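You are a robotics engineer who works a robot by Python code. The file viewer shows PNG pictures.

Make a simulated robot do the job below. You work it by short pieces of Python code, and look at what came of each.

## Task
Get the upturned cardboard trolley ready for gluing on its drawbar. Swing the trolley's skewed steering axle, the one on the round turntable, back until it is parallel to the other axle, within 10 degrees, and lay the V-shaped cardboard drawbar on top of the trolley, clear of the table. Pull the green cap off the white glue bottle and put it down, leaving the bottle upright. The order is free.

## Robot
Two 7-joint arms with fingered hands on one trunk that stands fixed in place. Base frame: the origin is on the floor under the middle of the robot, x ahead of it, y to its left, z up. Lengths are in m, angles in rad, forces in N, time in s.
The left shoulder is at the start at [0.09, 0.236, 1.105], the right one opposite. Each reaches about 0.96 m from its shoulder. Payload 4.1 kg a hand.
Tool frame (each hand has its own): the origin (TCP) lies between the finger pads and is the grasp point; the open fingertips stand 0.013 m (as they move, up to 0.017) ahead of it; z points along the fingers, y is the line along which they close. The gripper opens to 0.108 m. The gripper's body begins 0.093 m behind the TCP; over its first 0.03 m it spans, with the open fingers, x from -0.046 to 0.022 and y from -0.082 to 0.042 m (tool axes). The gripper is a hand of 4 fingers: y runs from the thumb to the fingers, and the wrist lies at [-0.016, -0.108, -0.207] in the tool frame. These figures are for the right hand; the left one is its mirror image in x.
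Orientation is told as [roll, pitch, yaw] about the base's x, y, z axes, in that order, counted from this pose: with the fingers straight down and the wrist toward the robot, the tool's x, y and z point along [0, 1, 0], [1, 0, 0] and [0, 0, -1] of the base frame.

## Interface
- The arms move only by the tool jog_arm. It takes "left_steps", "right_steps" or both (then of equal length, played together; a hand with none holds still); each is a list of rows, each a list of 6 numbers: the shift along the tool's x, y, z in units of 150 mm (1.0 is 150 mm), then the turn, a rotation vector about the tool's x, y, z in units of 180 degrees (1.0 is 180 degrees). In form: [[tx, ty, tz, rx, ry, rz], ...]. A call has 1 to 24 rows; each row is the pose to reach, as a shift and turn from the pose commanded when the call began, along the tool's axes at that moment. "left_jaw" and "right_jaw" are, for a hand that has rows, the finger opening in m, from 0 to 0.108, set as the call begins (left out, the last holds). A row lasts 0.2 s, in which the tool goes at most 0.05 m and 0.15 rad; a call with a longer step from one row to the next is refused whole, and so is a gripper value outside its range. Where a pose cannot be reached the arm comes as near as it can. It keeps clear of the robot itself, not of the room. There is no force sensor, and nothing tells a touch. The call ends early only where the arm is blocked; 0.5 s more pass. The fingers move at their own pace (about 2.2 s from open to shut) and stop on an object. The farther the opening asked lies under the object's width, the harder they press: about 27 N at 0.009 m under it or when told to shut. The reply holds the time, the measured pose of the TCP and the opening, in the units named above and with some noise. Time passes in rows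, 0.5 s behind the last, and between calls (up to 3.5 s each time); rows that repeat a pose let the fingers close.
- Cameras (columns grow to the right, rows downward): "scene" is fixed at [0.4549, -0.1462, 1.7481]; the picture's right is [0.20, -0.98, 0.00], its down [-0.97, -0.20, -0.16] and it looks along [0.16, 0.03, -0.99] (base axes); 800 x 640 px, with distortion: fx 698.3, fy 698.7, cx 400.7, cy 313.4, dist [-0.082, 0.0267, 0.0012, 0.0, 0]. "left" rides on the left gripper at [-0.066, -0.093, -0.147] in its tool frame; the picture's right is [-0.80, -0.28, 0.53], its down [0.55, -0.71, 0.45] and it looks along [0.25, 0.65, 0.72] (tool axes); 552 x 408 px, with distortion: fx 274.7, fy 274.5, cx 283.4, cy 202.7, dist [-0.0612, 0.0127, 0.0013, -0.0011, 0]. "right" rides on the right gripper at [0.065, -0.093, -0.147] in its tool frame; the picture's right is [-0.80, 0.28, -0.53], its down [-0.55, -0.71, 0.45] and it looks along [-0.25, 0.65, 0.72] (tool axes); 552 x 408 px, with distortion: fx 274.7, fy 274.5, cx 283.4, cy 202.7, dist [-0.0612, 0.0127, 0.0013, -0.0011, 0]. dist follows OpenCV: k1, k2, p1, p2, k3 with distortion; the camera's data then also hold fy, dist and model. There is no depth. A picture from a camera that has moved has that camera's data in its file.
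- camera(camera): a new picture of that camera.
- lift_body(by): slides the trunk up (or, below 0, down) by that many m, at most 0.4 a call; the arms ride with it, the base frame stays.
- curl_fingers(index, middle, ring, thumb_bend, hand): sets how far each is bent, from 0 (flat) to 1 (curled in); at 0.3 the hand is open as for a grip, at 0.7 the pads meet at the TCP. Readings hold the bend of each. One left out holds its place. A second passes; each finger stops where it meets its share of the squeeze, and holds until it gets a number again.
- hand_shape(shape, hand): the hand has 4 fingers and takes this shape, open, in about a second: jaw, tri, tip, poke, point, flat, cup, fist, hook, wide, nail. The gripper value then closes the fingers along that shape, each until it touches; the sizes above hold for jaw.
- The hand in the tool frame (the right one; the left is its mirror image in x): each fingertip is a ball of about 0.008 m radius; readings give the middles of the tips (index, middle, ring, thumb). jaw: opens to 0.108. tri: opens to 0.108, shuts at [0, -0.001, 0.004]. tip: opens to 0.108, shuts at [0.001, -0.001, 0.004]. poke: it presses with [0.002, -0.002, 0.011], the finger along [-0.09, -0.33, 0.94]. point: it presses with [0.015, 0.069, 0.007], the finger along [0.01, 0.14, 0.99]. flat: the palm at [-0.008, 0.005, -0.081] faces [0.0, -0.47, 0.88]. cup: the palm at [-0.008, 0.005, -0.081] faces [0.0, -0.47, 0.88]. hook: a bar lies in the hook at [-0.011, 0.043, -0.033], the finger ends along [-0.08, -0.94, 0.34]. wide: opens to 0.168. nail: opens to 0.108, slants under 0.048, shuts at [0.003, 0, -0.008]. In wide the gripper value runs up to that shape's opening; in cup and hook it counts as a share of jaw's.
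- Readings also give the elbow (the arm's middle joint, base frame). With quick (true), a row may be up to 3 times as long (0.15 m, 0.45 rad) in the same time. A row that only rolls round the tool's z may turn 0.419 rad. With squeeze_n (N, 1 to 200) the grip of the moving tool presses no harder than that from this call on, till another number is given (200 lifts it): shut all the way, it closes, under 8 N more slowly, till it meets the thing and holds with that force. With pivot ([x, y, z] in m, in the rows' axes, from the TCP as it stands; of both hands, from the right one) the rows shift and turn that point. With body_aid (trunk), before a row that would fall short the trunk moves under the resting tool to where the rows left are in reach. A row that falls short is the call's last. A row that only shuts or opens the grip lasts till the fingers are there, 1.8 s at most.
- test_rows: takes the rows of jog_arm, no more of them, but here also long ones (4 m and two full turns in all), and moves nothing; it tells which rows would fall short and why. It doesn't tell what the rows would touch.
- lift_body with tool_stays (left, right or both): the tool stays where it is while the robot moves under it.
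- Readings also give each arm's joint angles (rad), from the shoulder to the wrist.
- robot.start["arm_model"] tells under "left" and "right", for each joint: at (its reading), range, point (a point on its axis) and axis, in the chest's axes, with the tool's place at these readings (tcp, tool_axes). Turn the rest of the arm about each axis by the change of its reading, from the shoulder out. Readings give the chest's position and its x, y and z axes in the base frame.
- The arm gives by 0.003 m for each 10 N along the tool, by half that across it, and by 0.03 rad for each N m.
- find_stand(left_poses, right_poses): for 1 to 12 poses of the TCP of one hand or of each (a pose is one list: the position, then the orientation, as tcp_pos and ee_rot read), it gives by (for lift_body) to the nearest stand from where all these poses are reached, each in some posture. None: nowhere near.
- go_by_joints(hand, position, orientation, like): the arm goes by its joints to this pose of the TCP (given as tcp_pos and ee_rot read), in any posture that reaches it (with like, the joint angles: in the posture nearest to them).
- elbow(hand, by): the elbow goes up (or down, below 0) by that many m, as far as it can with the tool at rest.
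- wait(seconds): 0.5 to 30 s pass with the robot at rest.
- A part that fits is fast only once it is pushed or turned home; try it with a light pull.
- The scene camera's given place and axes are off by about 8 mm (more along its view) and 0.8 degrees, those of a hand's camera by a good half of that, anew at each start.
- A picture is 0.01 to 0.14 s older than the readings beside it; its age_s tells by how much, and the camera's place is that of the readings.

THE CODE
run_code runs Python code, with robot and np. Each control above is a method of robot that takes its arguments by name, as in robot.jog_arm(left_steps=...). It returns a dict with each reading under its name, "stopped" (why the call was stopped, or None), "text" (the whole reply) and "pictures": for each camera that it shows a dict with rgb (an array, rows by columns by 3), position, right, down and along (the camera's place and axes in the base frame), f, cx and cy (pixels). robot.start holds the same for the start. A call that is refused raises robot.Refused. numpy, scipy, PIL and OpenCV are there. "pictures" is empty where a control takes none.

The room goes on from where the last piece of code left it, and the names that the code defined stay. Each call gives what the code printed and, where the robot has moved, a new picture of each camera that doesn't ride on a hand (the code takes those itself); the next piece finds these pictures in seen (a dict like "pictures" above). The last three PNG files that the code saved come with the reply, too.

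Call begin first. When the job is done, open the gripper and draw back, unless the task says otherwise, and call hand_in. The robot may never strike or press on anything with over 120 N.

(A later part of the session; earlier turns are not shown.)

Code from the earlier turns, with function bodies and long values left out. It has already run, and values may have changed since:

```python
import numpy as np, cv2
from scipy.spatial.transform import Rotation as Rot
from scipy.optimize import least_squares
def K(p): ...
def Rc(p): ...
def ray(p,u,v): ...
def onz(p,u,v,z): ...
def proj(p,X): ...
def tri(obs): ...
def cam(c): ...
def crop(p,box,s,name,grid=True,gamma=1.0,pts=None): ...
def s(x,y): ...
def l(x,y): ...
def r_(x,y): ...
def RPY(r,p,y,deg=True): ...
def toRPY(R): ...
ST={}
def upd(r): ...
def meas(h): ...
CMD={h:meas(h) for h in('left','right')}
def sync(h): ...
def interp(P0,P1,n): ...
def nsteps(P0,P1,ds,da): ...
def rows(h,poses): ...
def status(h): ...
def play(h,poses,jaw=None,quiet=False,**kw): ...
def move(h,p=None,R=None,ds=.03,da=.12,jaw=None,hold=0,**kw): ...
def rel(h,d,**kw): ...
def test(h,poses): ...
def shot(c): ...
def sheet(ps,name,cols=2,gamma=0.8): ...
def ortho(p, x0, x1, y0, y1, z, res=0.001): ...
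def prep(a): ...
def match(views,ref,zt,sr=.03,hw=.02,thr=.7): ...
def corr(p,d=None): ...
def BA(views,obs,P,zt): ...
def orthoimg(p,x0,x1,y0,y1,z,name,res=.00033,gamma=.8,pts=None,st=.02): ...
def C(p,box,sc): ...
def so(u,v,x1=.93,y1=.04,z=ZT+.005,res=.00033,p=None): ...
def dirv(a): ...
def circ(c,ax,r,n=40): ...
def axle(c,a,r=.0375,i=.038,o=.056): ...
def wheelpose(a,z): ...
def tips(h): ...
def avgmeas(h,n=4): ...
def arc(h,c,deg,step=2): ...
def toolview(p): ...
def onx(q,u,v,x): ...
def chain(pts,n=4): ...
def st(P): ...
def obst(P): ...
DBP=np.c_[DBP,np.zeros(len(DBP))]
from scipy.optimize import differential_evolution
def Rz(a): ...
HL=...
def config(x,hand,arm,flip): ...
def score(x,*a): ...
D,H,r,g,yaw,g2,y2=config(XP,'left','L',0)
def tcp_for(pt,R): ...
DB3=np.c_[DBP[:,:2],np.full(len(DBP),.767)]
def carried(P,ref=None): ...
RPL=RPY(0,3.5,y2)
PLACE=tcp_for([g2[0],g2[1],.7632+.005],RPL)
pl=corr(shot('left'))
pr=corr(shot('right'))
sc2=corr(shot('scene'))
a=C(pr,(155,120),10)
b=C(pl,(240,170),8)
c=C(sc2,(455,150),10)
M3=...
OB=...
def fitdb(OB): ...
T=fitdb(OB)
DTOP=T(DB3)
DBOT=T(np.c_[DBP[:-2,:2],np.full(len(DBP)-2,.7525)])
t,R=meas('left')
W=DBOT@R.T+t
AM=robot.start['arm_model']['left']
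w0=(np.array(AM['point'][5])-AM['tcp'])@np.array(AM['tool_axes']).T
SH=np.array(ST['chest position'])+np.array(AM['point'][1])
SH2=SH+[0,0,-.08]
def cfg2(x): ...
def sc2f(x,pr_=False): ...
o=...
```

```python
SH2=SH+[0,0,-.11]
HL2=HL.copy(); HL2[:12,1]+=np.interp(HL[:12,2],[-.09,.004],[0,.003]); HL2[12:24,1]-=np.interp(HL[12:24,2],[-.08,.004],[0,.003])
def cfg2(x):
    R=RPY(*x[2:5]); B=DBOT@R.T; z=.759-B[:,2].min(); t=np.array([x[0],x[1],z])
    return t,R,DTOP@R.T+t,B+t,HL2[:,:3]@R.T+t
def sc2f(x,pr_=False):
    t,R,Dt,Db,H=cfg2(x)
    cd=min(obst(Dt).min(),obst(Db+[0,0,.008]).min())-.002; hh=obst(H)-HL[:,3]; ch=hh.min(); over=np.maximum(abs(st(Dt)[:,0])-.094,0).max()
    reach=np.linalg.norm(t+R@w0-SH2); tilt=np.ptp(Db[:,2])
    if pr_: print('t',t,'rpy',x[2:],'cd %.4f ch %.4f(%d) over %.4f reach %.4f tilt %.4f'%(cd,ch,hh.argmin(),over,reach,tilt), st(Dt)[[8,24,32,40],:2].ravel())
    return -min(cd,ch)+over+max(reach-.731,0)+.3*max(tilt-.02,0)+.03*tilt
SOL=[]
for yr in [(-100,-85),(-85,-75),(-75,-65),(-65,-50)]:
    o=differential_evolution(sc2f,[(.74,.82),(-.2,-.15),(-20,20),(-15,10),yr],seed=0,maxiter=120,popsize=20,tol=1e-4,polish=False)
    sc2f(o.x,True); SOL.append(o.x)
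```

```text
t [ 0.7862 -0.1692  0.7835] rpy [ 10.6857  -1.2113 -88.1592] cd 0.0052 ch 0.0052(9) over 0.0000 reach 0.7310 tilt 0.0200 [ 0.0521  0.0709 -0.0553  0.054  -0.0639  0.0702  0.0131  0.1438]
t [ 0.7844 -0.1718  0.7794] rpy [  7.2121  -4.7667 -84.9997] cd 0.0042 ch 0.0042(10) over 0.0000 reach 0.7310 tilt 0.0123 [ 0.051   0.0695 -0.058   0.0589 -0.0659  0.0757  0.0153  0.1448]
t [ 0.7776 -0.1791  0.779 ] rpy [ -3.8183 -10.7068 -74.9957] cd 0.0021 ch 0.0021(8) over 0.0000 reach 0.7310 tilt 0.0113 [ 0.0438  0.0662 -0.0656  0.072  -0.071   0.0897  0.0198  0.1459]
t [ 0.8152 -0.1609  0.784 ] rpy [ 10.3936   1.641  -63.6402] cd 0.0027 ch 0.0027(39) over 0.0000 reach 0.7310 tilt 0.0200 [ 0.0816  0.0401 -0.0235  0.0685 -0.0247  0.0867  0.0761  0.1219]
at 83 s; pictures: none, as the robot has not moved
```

```python
print(robot.test_rows(left_steps=[[0,0,0,0,0,0]])['text']); print(tips('left'))
sync('left')
move('left',CMD['left'][0]+[-.012,.005,.004],RPY(5,-1,-76),ds=.008,da=.04)
r=upd(robot.lift_body(by=-.11,tool_stays='both')); print(r['stopped'],ST['chest position'])
status('left');status('right')
sync('left');sync('right')
XB=np.array([.7852,-.1703,9.5,-2.8,-86.8]); sc2f(XB,True)
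tP,RPl,Dt,Db,H=cfg2(XB)
print(test('left',[(np.r_[tP[:2],z],RPl) for z in(.885,.86,.83,.80,tP[2])]))
```

```text
every row is in reach
left fingertips at the last pose, as now bent (base frame): [[0.767, -0.174, 0.881], [0.777, -0.166, 0.949], [0.793, -0.158, 0.957], [0.764, -0.159, 0.884]]
[[ 0.7707 -0.1754  0.8797]
 [ 0.7801 -0.1673  0.9477]
 [ 0.796  -0.1597  0.9563]
 [ 0.7673 -0.1606  0.8818]]
left pos [ 0.7551 -0.161   0.891 ] rpy [  4.9  -1.  -76.3] err [-3.4  2.1  2.2] aerr [-0.1  0.1 -0.3] w 0.0009 q [1.442, 0.202, -1.063, 0.997, 1.464, -1.009, -0.372] elb [0.4672, 0.1801, 1.0827]
None [0.0051, -0.002, 1.0103]
left pos [ 0.7555 -0.1609  0.8904] rpy [  4.9  -1.  -76.3] err [-3.   2.2  1.6] aerr [-0.1  0.1 -0.3] w 0.0009 q [1.587, 0.234, -0.988, 0.976, 1.536, -1.141, -0.351] elb [0.4712, 0.1757, 1.0383]
right pos [ 0.6214 -0.2905  0.9909] rpy [  0.1 -15.2   5.2] err [ 1.4 -0.5  0.9] aerr [ 0.1 -0.2  0.2] w 0.1077 q [0.881, 1.185, -0.374, 2.29, 0.955, -1.552, 0.965] elb [0.2989, -0.5537, 0.9707]
t [ 0.7852 -0.1703  0.782 ] rpy [  9.5  -2.8 -86.8] cd 0.0048 ch 0.0045(9) over 0.0000 reach 0.7298 tilt 0.0173 [ 0.0514  0.0702 -0.0567  0.0561 -0.065   0.0726  0.0139  0.1442]
every row is in reach
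left fingertips at the last pose, as now bent (base frame): [[0.785, -0.178, 0.777], [0.783, -0.166, 0.845], [0.799, -0.161, 0.856], [0.784, -0.163, 0.778]]
at 87 s; pictures: scene
```

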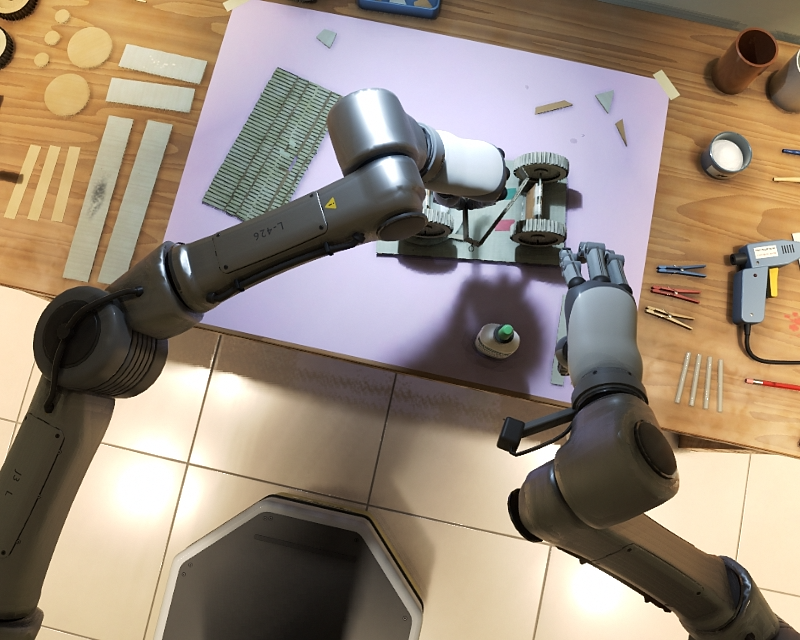

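```python
move('left',np.r_[tP[:2],.882],RPl,ds=.01,da=.05)
def inhand(P): t,R=meas('left'); return P@R.T+t
def look():
    global pl,pr,sc2
    pl=corr(shot('left')); pr=corr(shot('right')); sc2=corr(shot('scene'))
    crop(pl,(200,130,450,400),4,'b2.png',gamma=.7,pts=inhand(DTOP))
    crop(pr,(80,90,290,290),5,'b3.png',gamma=.6,pts=inhand(DTOP))
    crop(sc2,(420,140,580,275),6,'b1.png',gamma=.7,pts=inhand(DTOP))
    print(ST['left_fingertips'],'clear db',obst(inhand(DTOP)).min(),'hand',(obst(inhand(HL2[:,:3]))-HL[:,3]).min())
look()
```

```text
left pos [ 0.7843 -0.1704  0.8825] rpy [  9.7  -3.  -86.4] err [-0.9 -0.1  0.5] aerr [-0.2 -0.3  0.4] w 0.0009 q [1.648, 0.094, -0.899, 0.607, 1.63, -1.155, -0.805] elb [0.458, 0.1186, 1.0491]
[[-0.0019, 0.0074, 0.0046], [0.0093, -0.0019, -0.0629], [0.0267, -0.0051, -0.0714], [-0.0009, -0.0079, 0.0035]] clear db 0.03639366524479543 hand 0.04122685952048845
at 89 s; pictures: scene, b2.png, b3.png, b1.png
```

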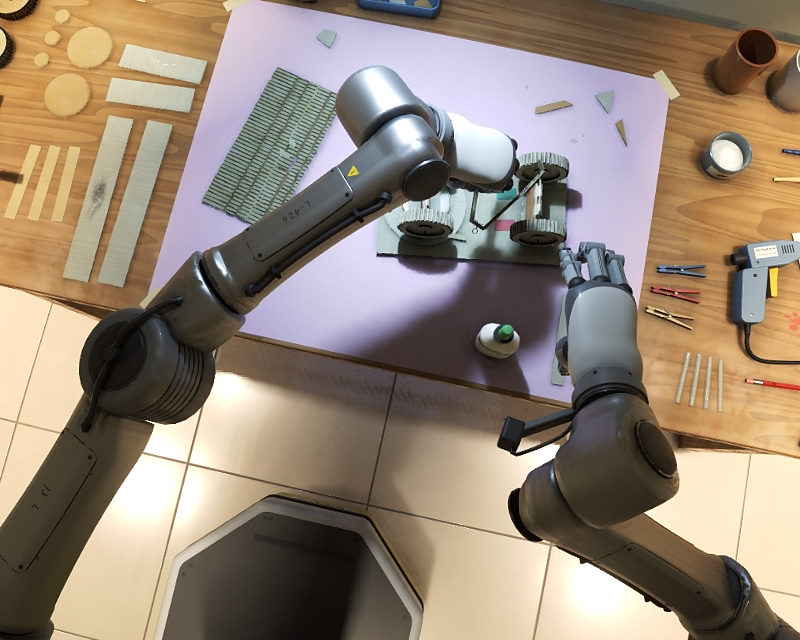

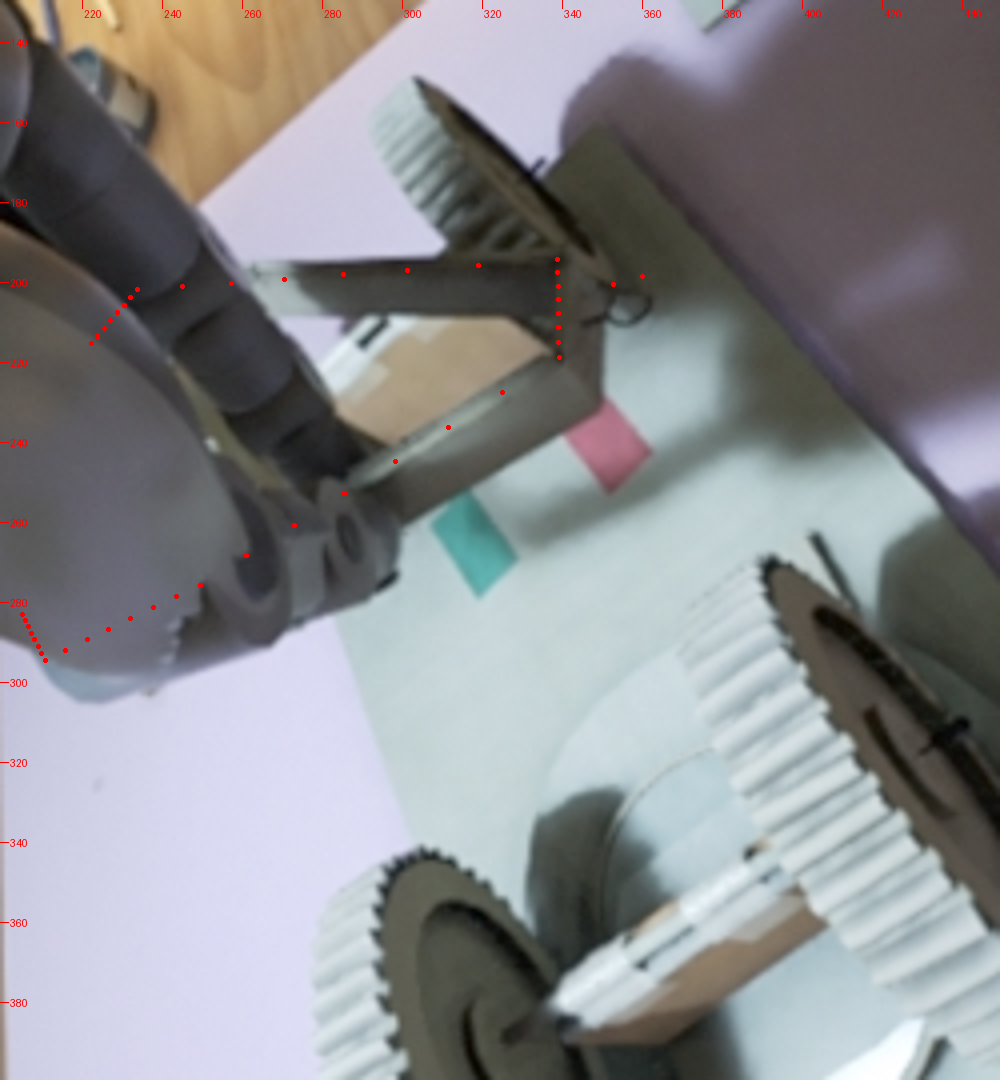

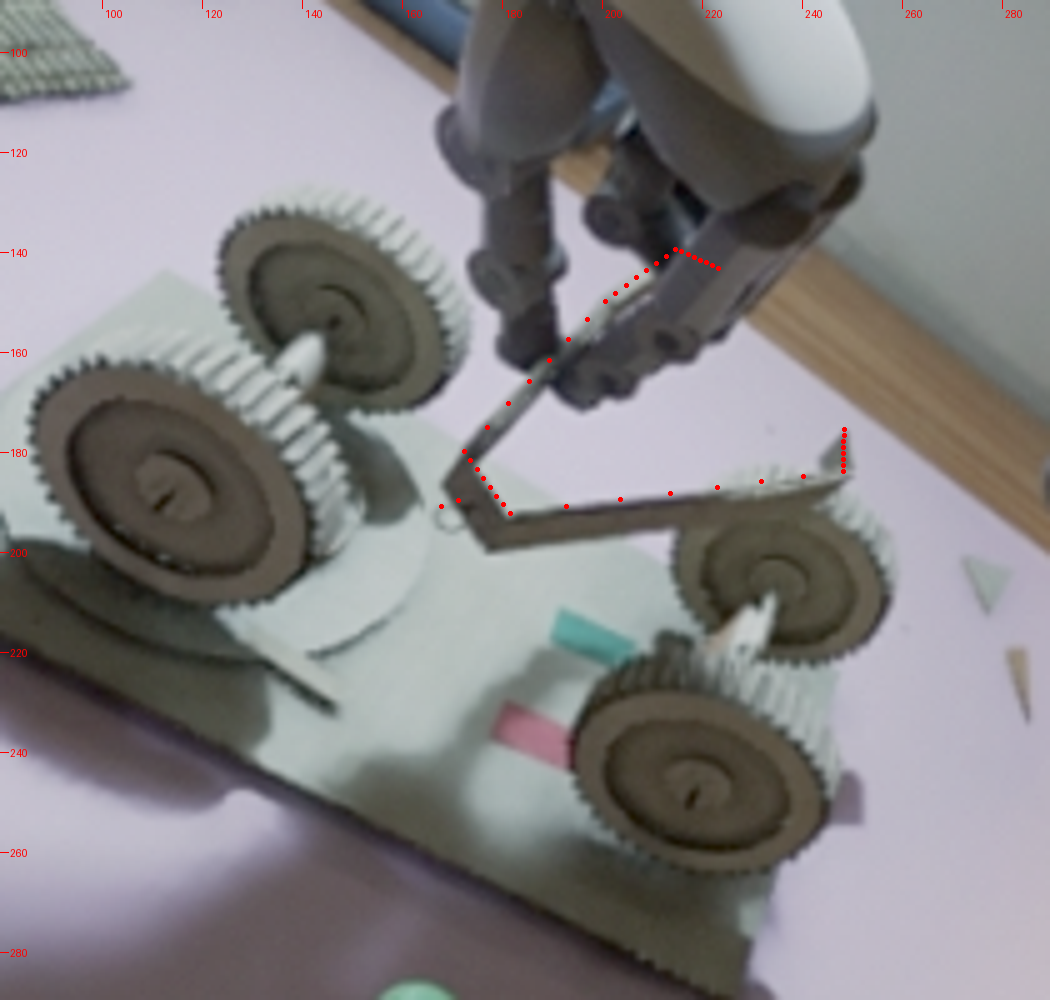

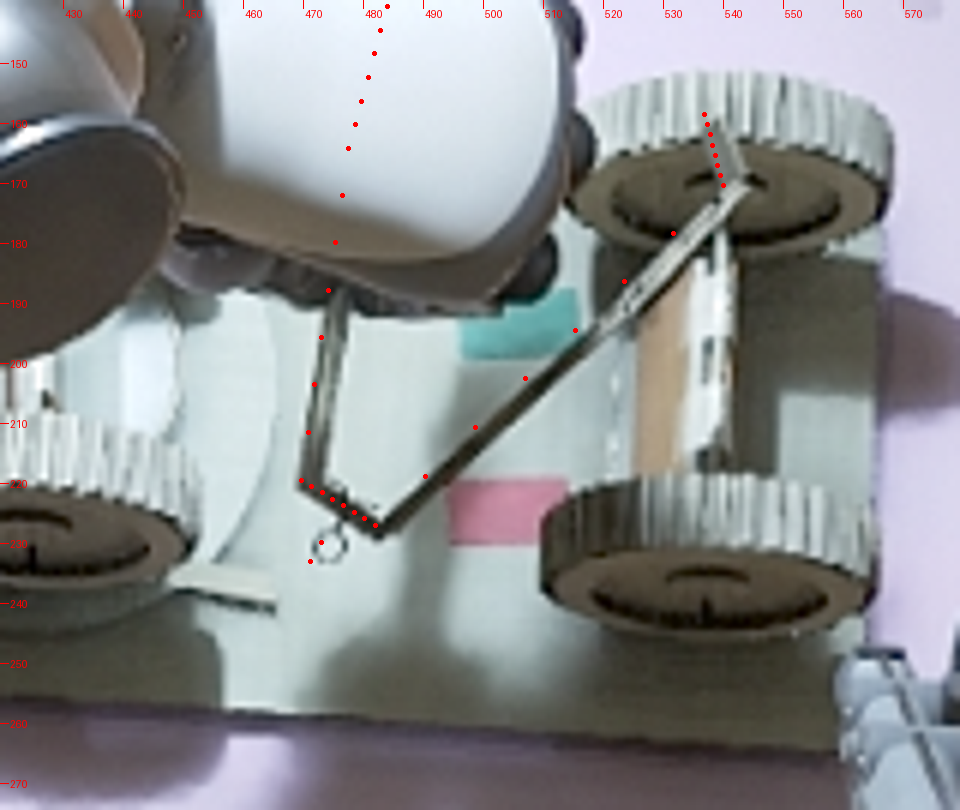

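```python
move('left',[tP[0]+.001,tP[1]+.0045,.84],RPl,ds=.01)
move('left',[tP[0]+.001,tP[1]+.004,.808],RPl,ds=.006)
look()
```

```text
left pos [ 0.7852 -0.1663  0.8398] rpy [  9.7  -3.  -86.5] err [-1.  -0.5 -0.2] aerr [-0.2 -0.3  0.3] w 0.0 q [1.569, 0.103, -0.913, 0.668, 1.593, -1.112, -0.801] elb [0.4619, 0.1329, 1.0186]
left pos [ 0.7856 -0.1669  0.8077] rpy [  9.7  -3.  -86.5] err [-0.6 -0.6 -0.3] aerr [-0.2 -0.3  0.3] w 0.0 q [1.527, 0.08, -0.915, 0.653, 1.573, -1.08, -0.827] elb [0.4616, 0.1271, 0.9994]
[[-0.0028, 0.0067, 0.0045], [0.0093, -0.0019, -0.0629], [0.0267, -0.0051, -0.0714], [-0.0012, -0.0089, 0.0033]] clear db 0.007709112342889804 hand 0.010546424723374064
at 92 s; pictures: scene, b2.png, b3.png, b1.png
```

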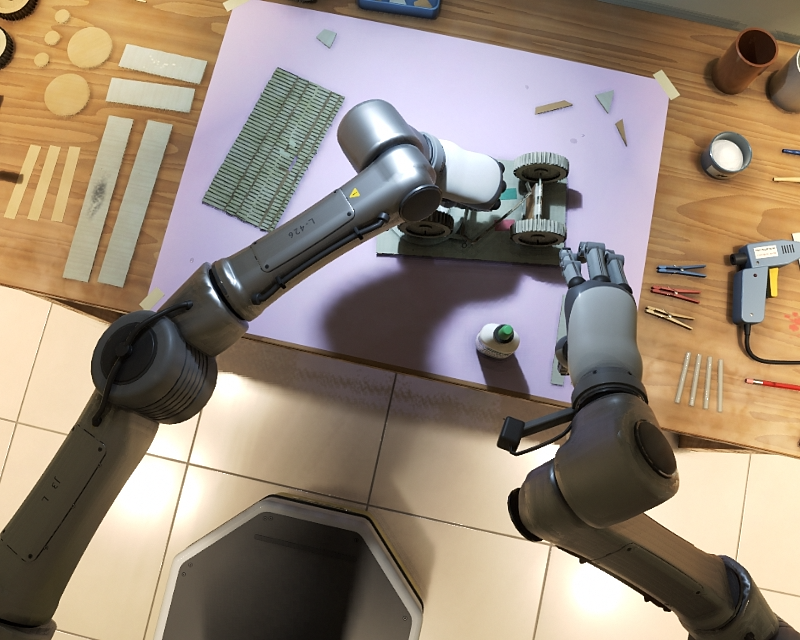

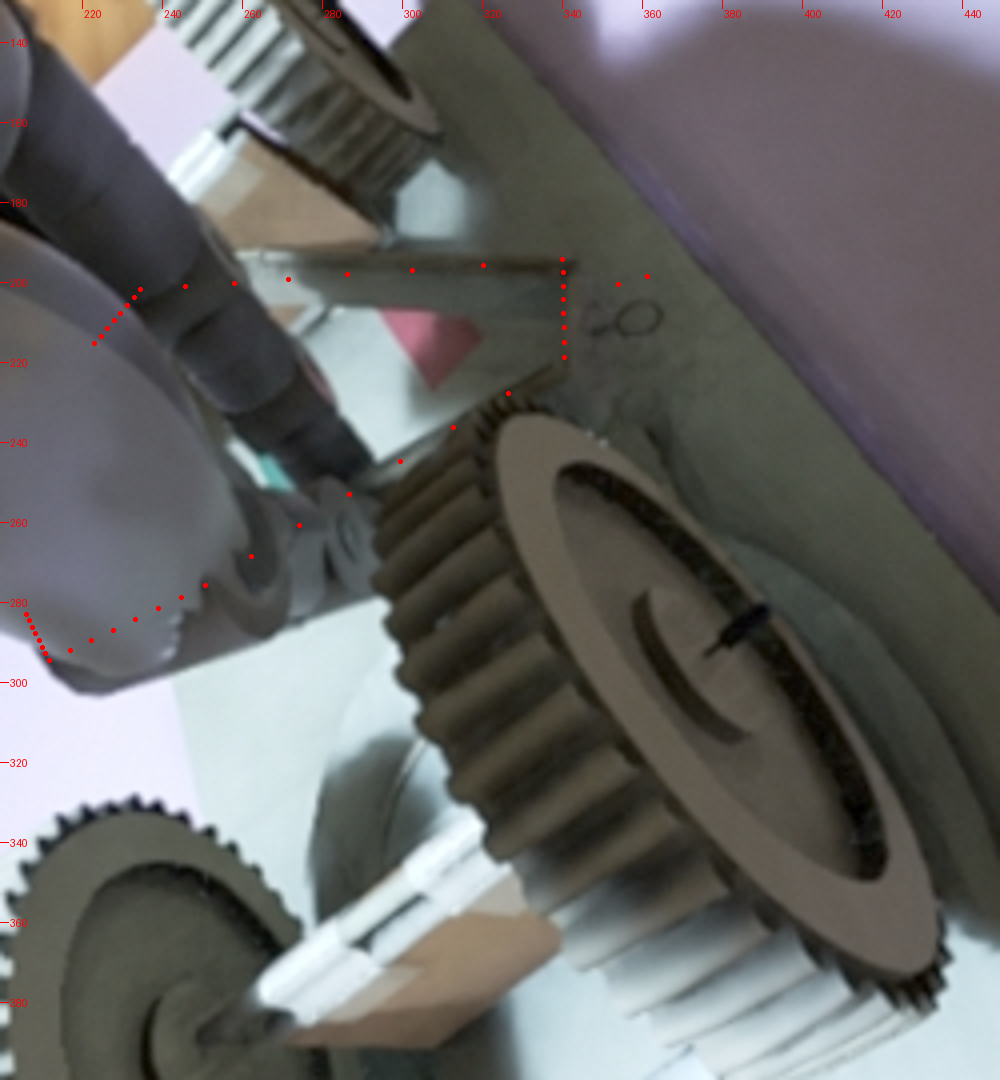

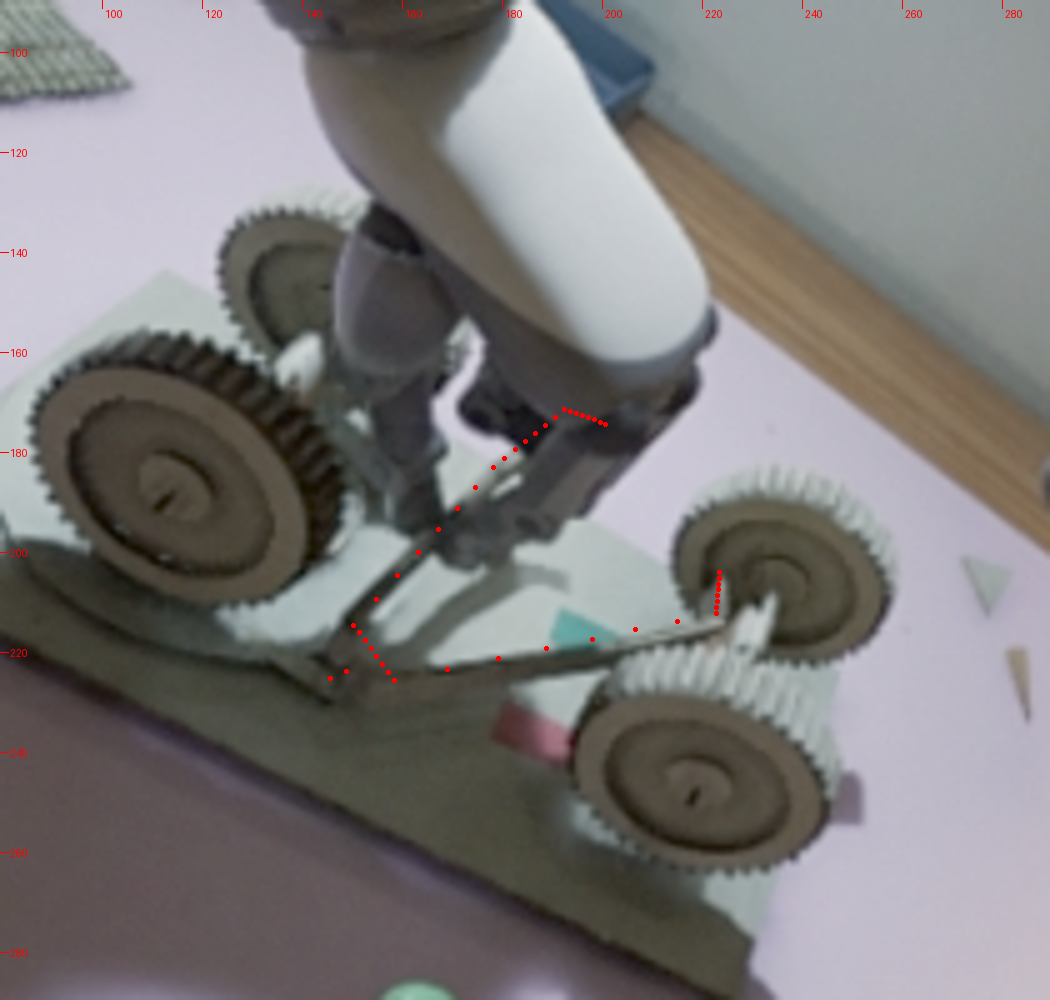

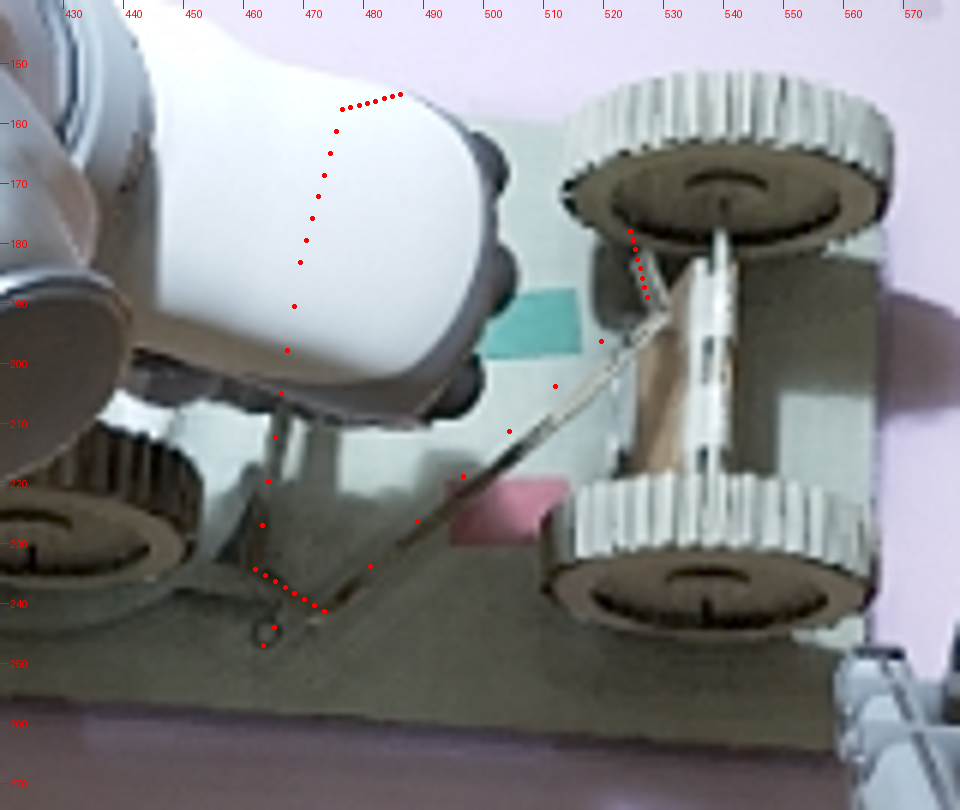

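```python
move('left',[tP[0]+.002,tP[1]+.002,.780],RPl,ds=.004)
look()
```

```text
left pos [ 0.7878 -0.1697  0.7819] rpy [  9.6  -3.  -86.5] err [ 0.6 -1.4  1.9] aerr [-0.2 -0.1  0.3] w 0.0007 q [1.517, 0.031, -0.902, 0.559, 1.573, -1.058, -0.897] elb [0.454, 0.1147, 0.9943]
[[-0.0028, 0.0067, 0.0045], [0.0093, -0.0019, -0.0629], [0.0267, -0.0051, -0.0714], [-0.0012, -0.0089, 0.0033]] clear db 0.005941997507188636 hand 0.004182453781390694
at 94 s; pictures: scene, b2.png, b3.png, b1.png
```

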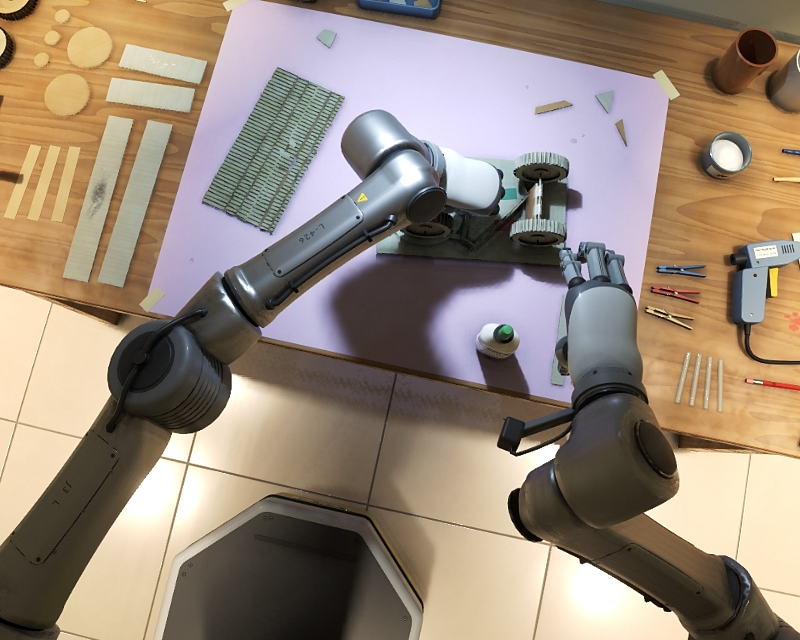

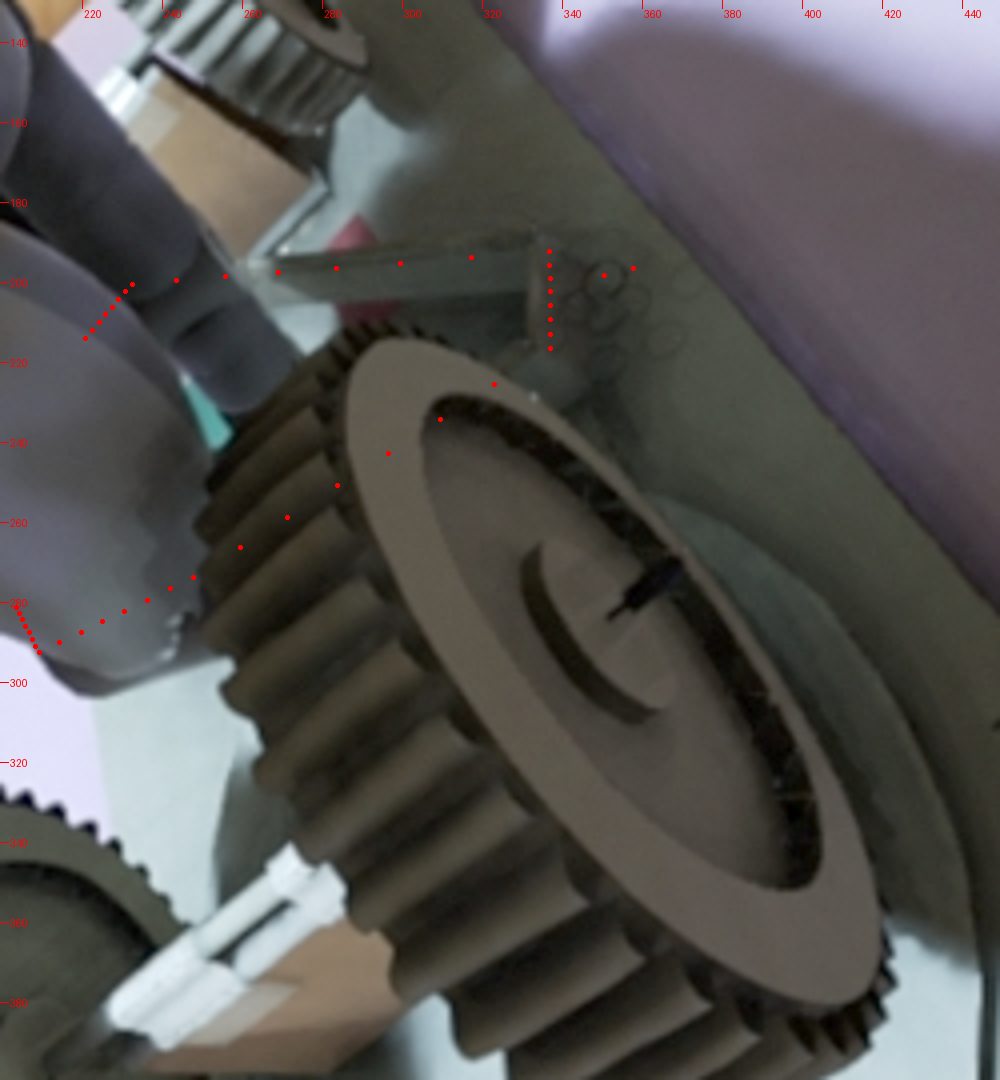

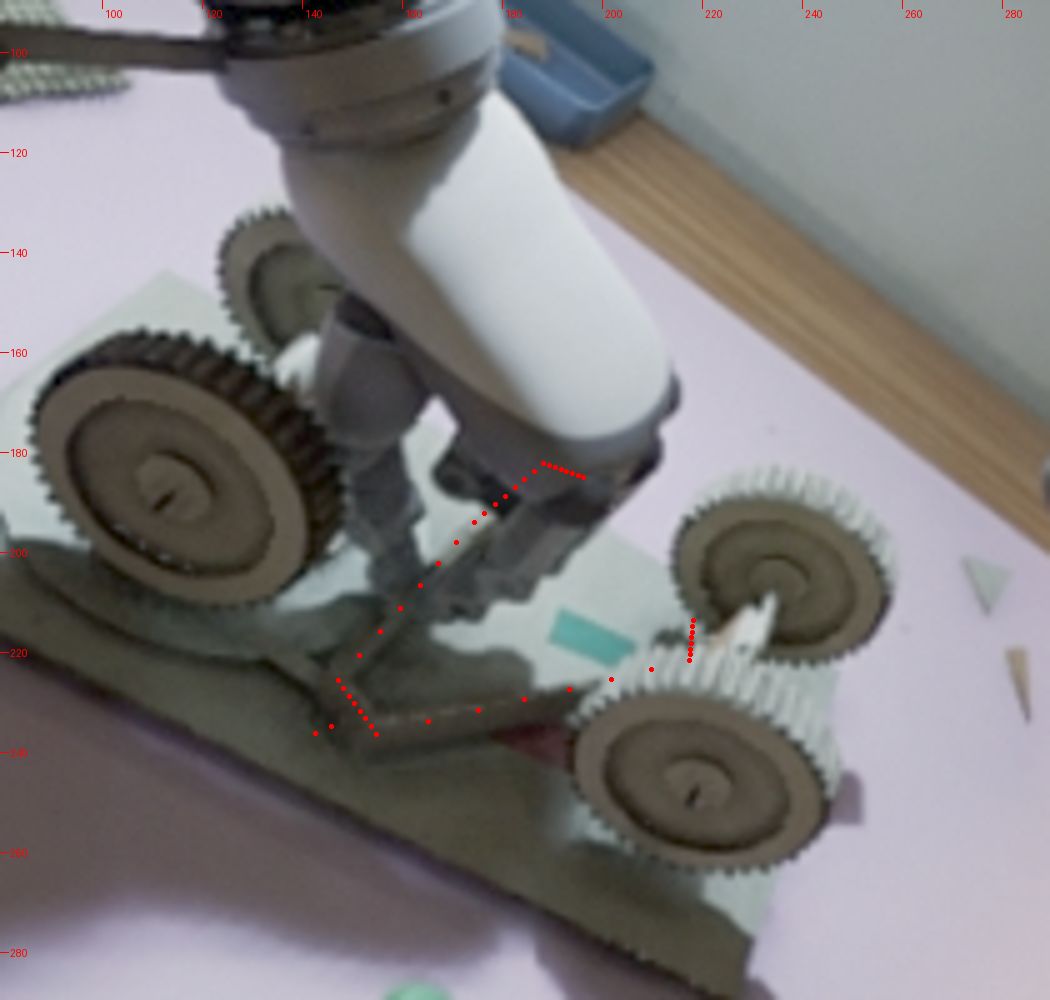

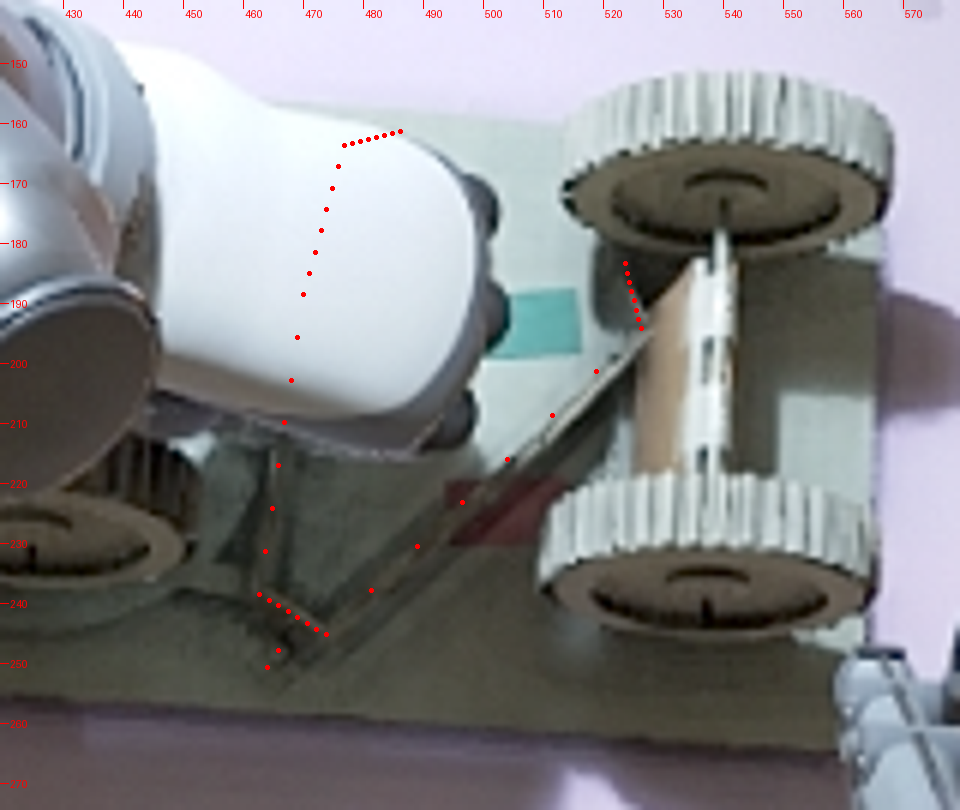

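```python
rel('left',[0.001,0,-.002])
play('left',[CMD['left']]*5,jaw=0.013)
print(ST['left_fingertips'])
rel('left',[0,0,.025],ds=.005)
look()
```

```text
left pos [ 0.7868 -0.1703  0.7797] rpy [  9.6  -3.  -86.5] err [-1.4 -2.   1.7] aerr [-0.2 -0.1  0.3] w 0.0007 q [1.527, 0.014, -0.894, 0.511, 1.583, -1.059, -0.929] elb [0.4559, 0.1068, 0.9966]
left pos [ 0.7895 -0.1705  0.7788] rpy [  9.7  -3.  -86.5] err [ 1.3 -2.2  0.8] aerr [-0.2 -0.3  0.3] w 0.0141 q [1.527, 0.014, -0.894, 0.513, 1.581, -1.058, -0.929] elb [0.4559, 0.1068, 0.9966]
[[-0.0009, 0.0146, 0.0038], [0.0086, -0.0042, -0.0513], [0.027, -0.0068, -0.0599], [0.0, -0.0156, 0.0027]]
left pos [ 0.7879 -0.171   0.804 ] rpy [  9.7  -3.  -86.5] err [-0.3 -2.7  1. ] aerr [-0.2 -0.3  0.3] w 0.0141 q [1.545, 0.04, -0.887, 0.562, 1.573, -1.084, -0.881] elb [0.4564, 0.1116, 1.0044]
[[-0.0009, 0.0146, 0.0038], [0.0086, -0.0042, -0.0513], [0.027, -0.0068, -0.0599], [0.0, -0.0156, 0.0027]] clear db 0.005814376455038354 hand 0.011400388353325644
at 98 s; pictures: scene, b2.png, b3.png, b1.png
```

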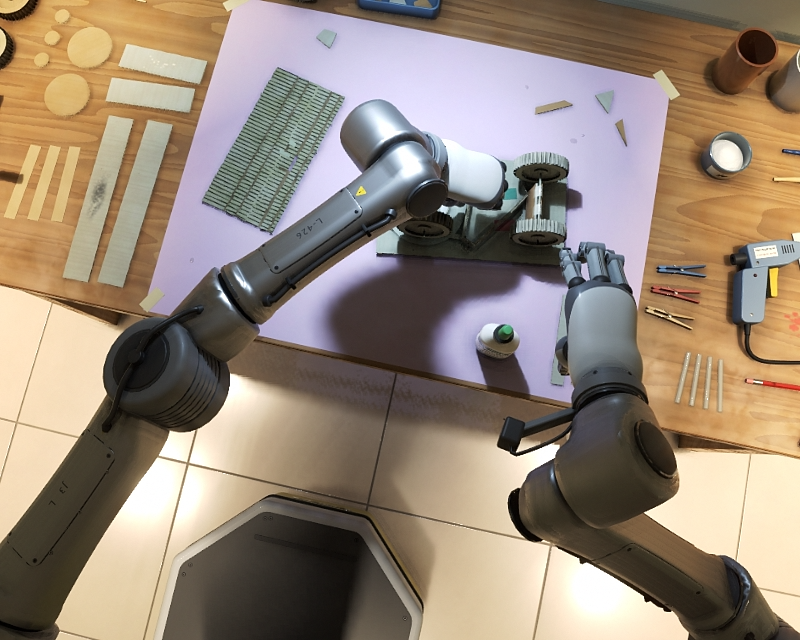

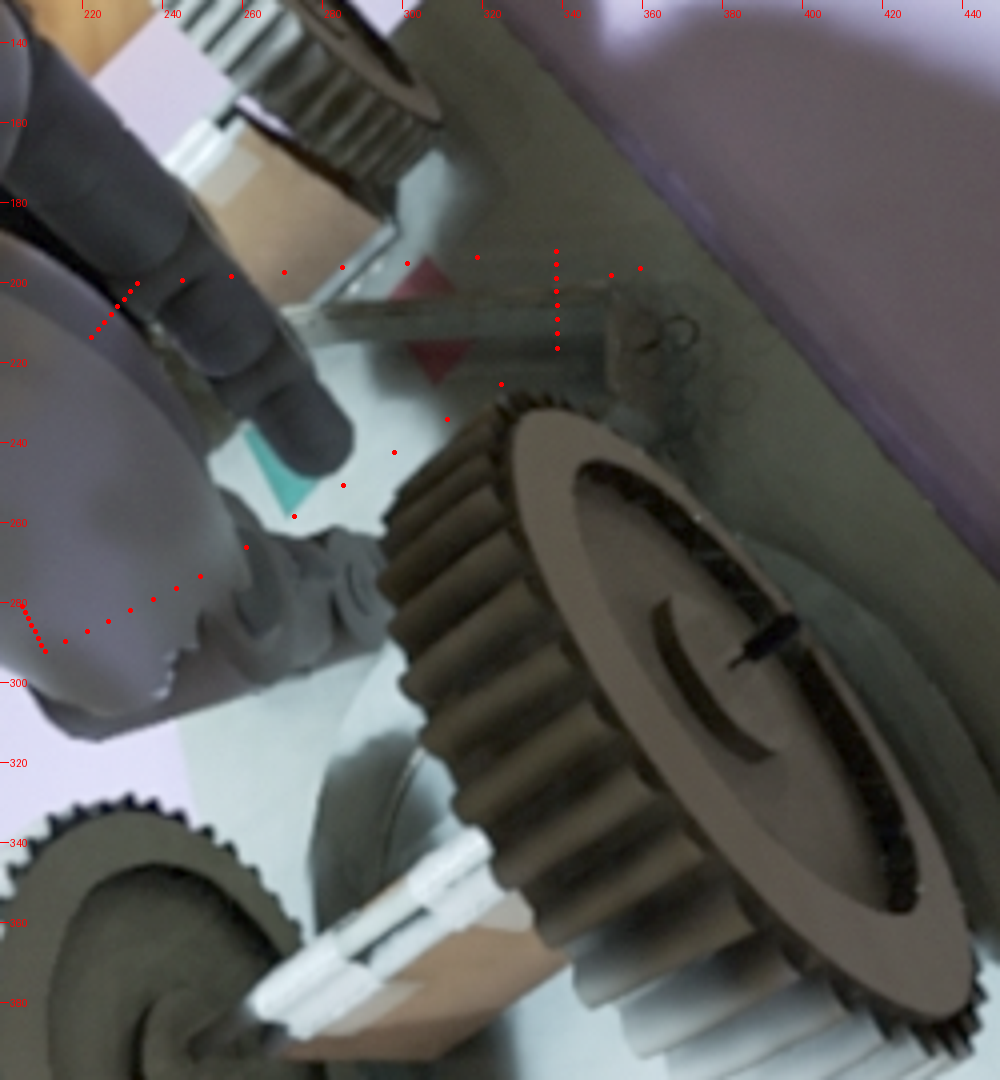

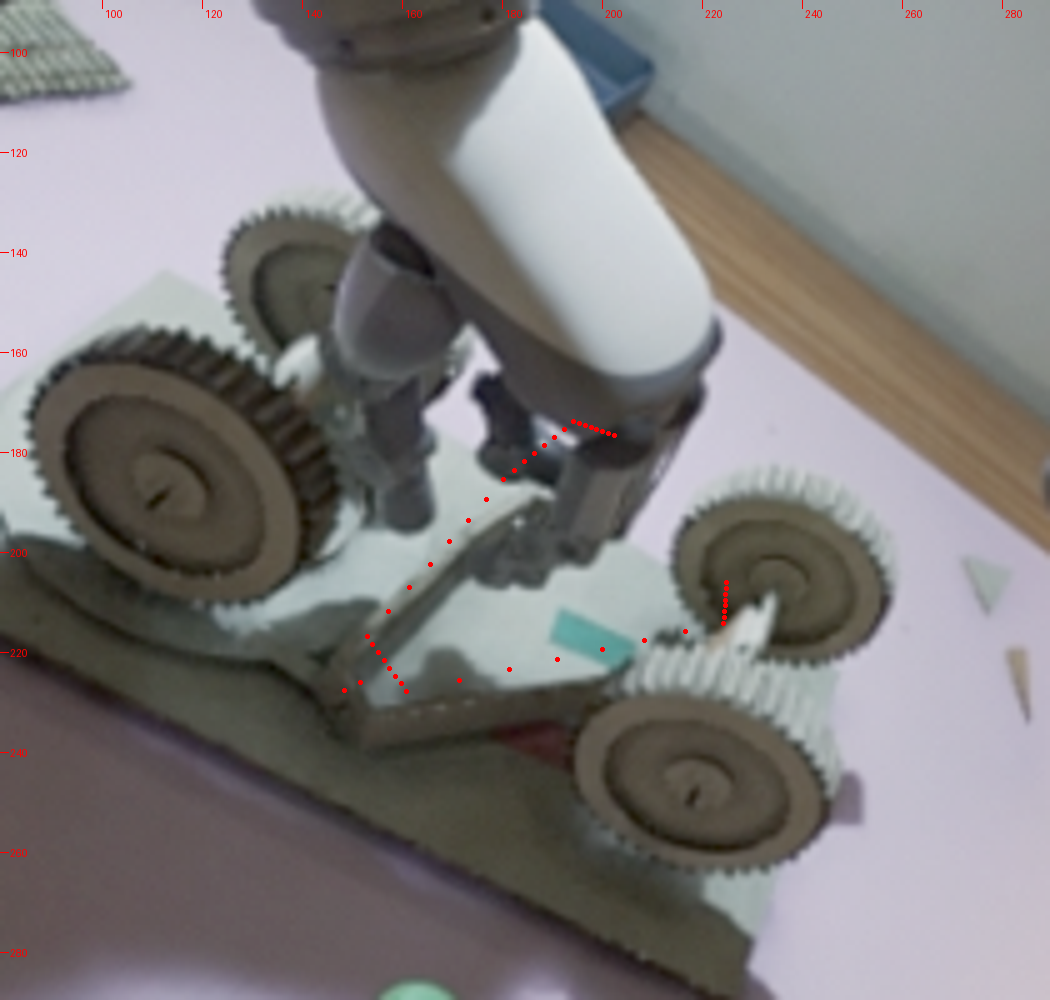

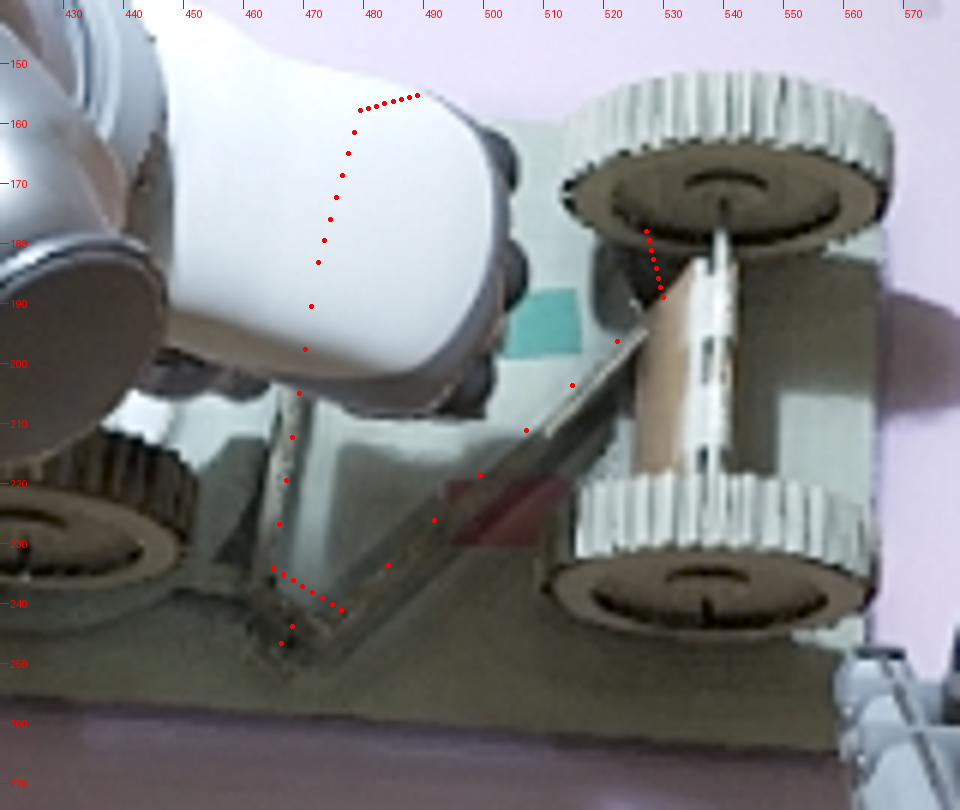

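```python
rel('left',[0,0,.08],ds=.012)
move('left',[.72,-.10,.93],RPY(0,0,-60),ds=.02)
move('left',[.64,.04,.95],RPY(0,0,-30))
robot.wait(seconds=.5)
pl=corr(shot('left')); pr=corr(shot('right')); sc=corr(shot('scene'))
im=orthoimg(sc,.66,.93,-.36,.0,.812,'o.png')
crop(pl,(290,10,520,240),5,'b1.png',gamma=.8)
crop(pr,(30,110,290,300),5,'b2.png',gamma=.7)
```

```text
left pos [ 0.7891 -0.1667  0.884 ] rpy [  9.7  -3.  -86.5] err [0.9 1.6 1. ] aerr [-0.2 -0.3  0.3] w 0.0141 q [1.649, 0.072, -0.833, 0.555, 1.581, -1.183, -0.841] elb [0.4572, 0.1138, 1.0491]
left pos [ 0.7187 -0.1003  0.9302] rpy [  0.2  -0.2 -60. ] err [-1.3 -0.3  0.2] aerr [-0.  -0.3  0. ] w 0.014 q [1.562, 0.476, -1.031, 1.384, 1.454, -1.175, 0.178] elb [0.4722, 0.2668, 1.0522]
left pos [0.6383 0.0389 0.9483] rpy [  0.2  -0.3 -30. ] err [-1.7 -1.1 -1.7] aerr [ 0.  -0.3  0. ] w 0.014 q [1.459, 0.873, -1.026, 2.025, 1.206, -1.36, 0.955] elb [0.4262, 0.4177, 1.0603]
at 105 s; pictures: scene, o.png, b1.png, b2.png
```

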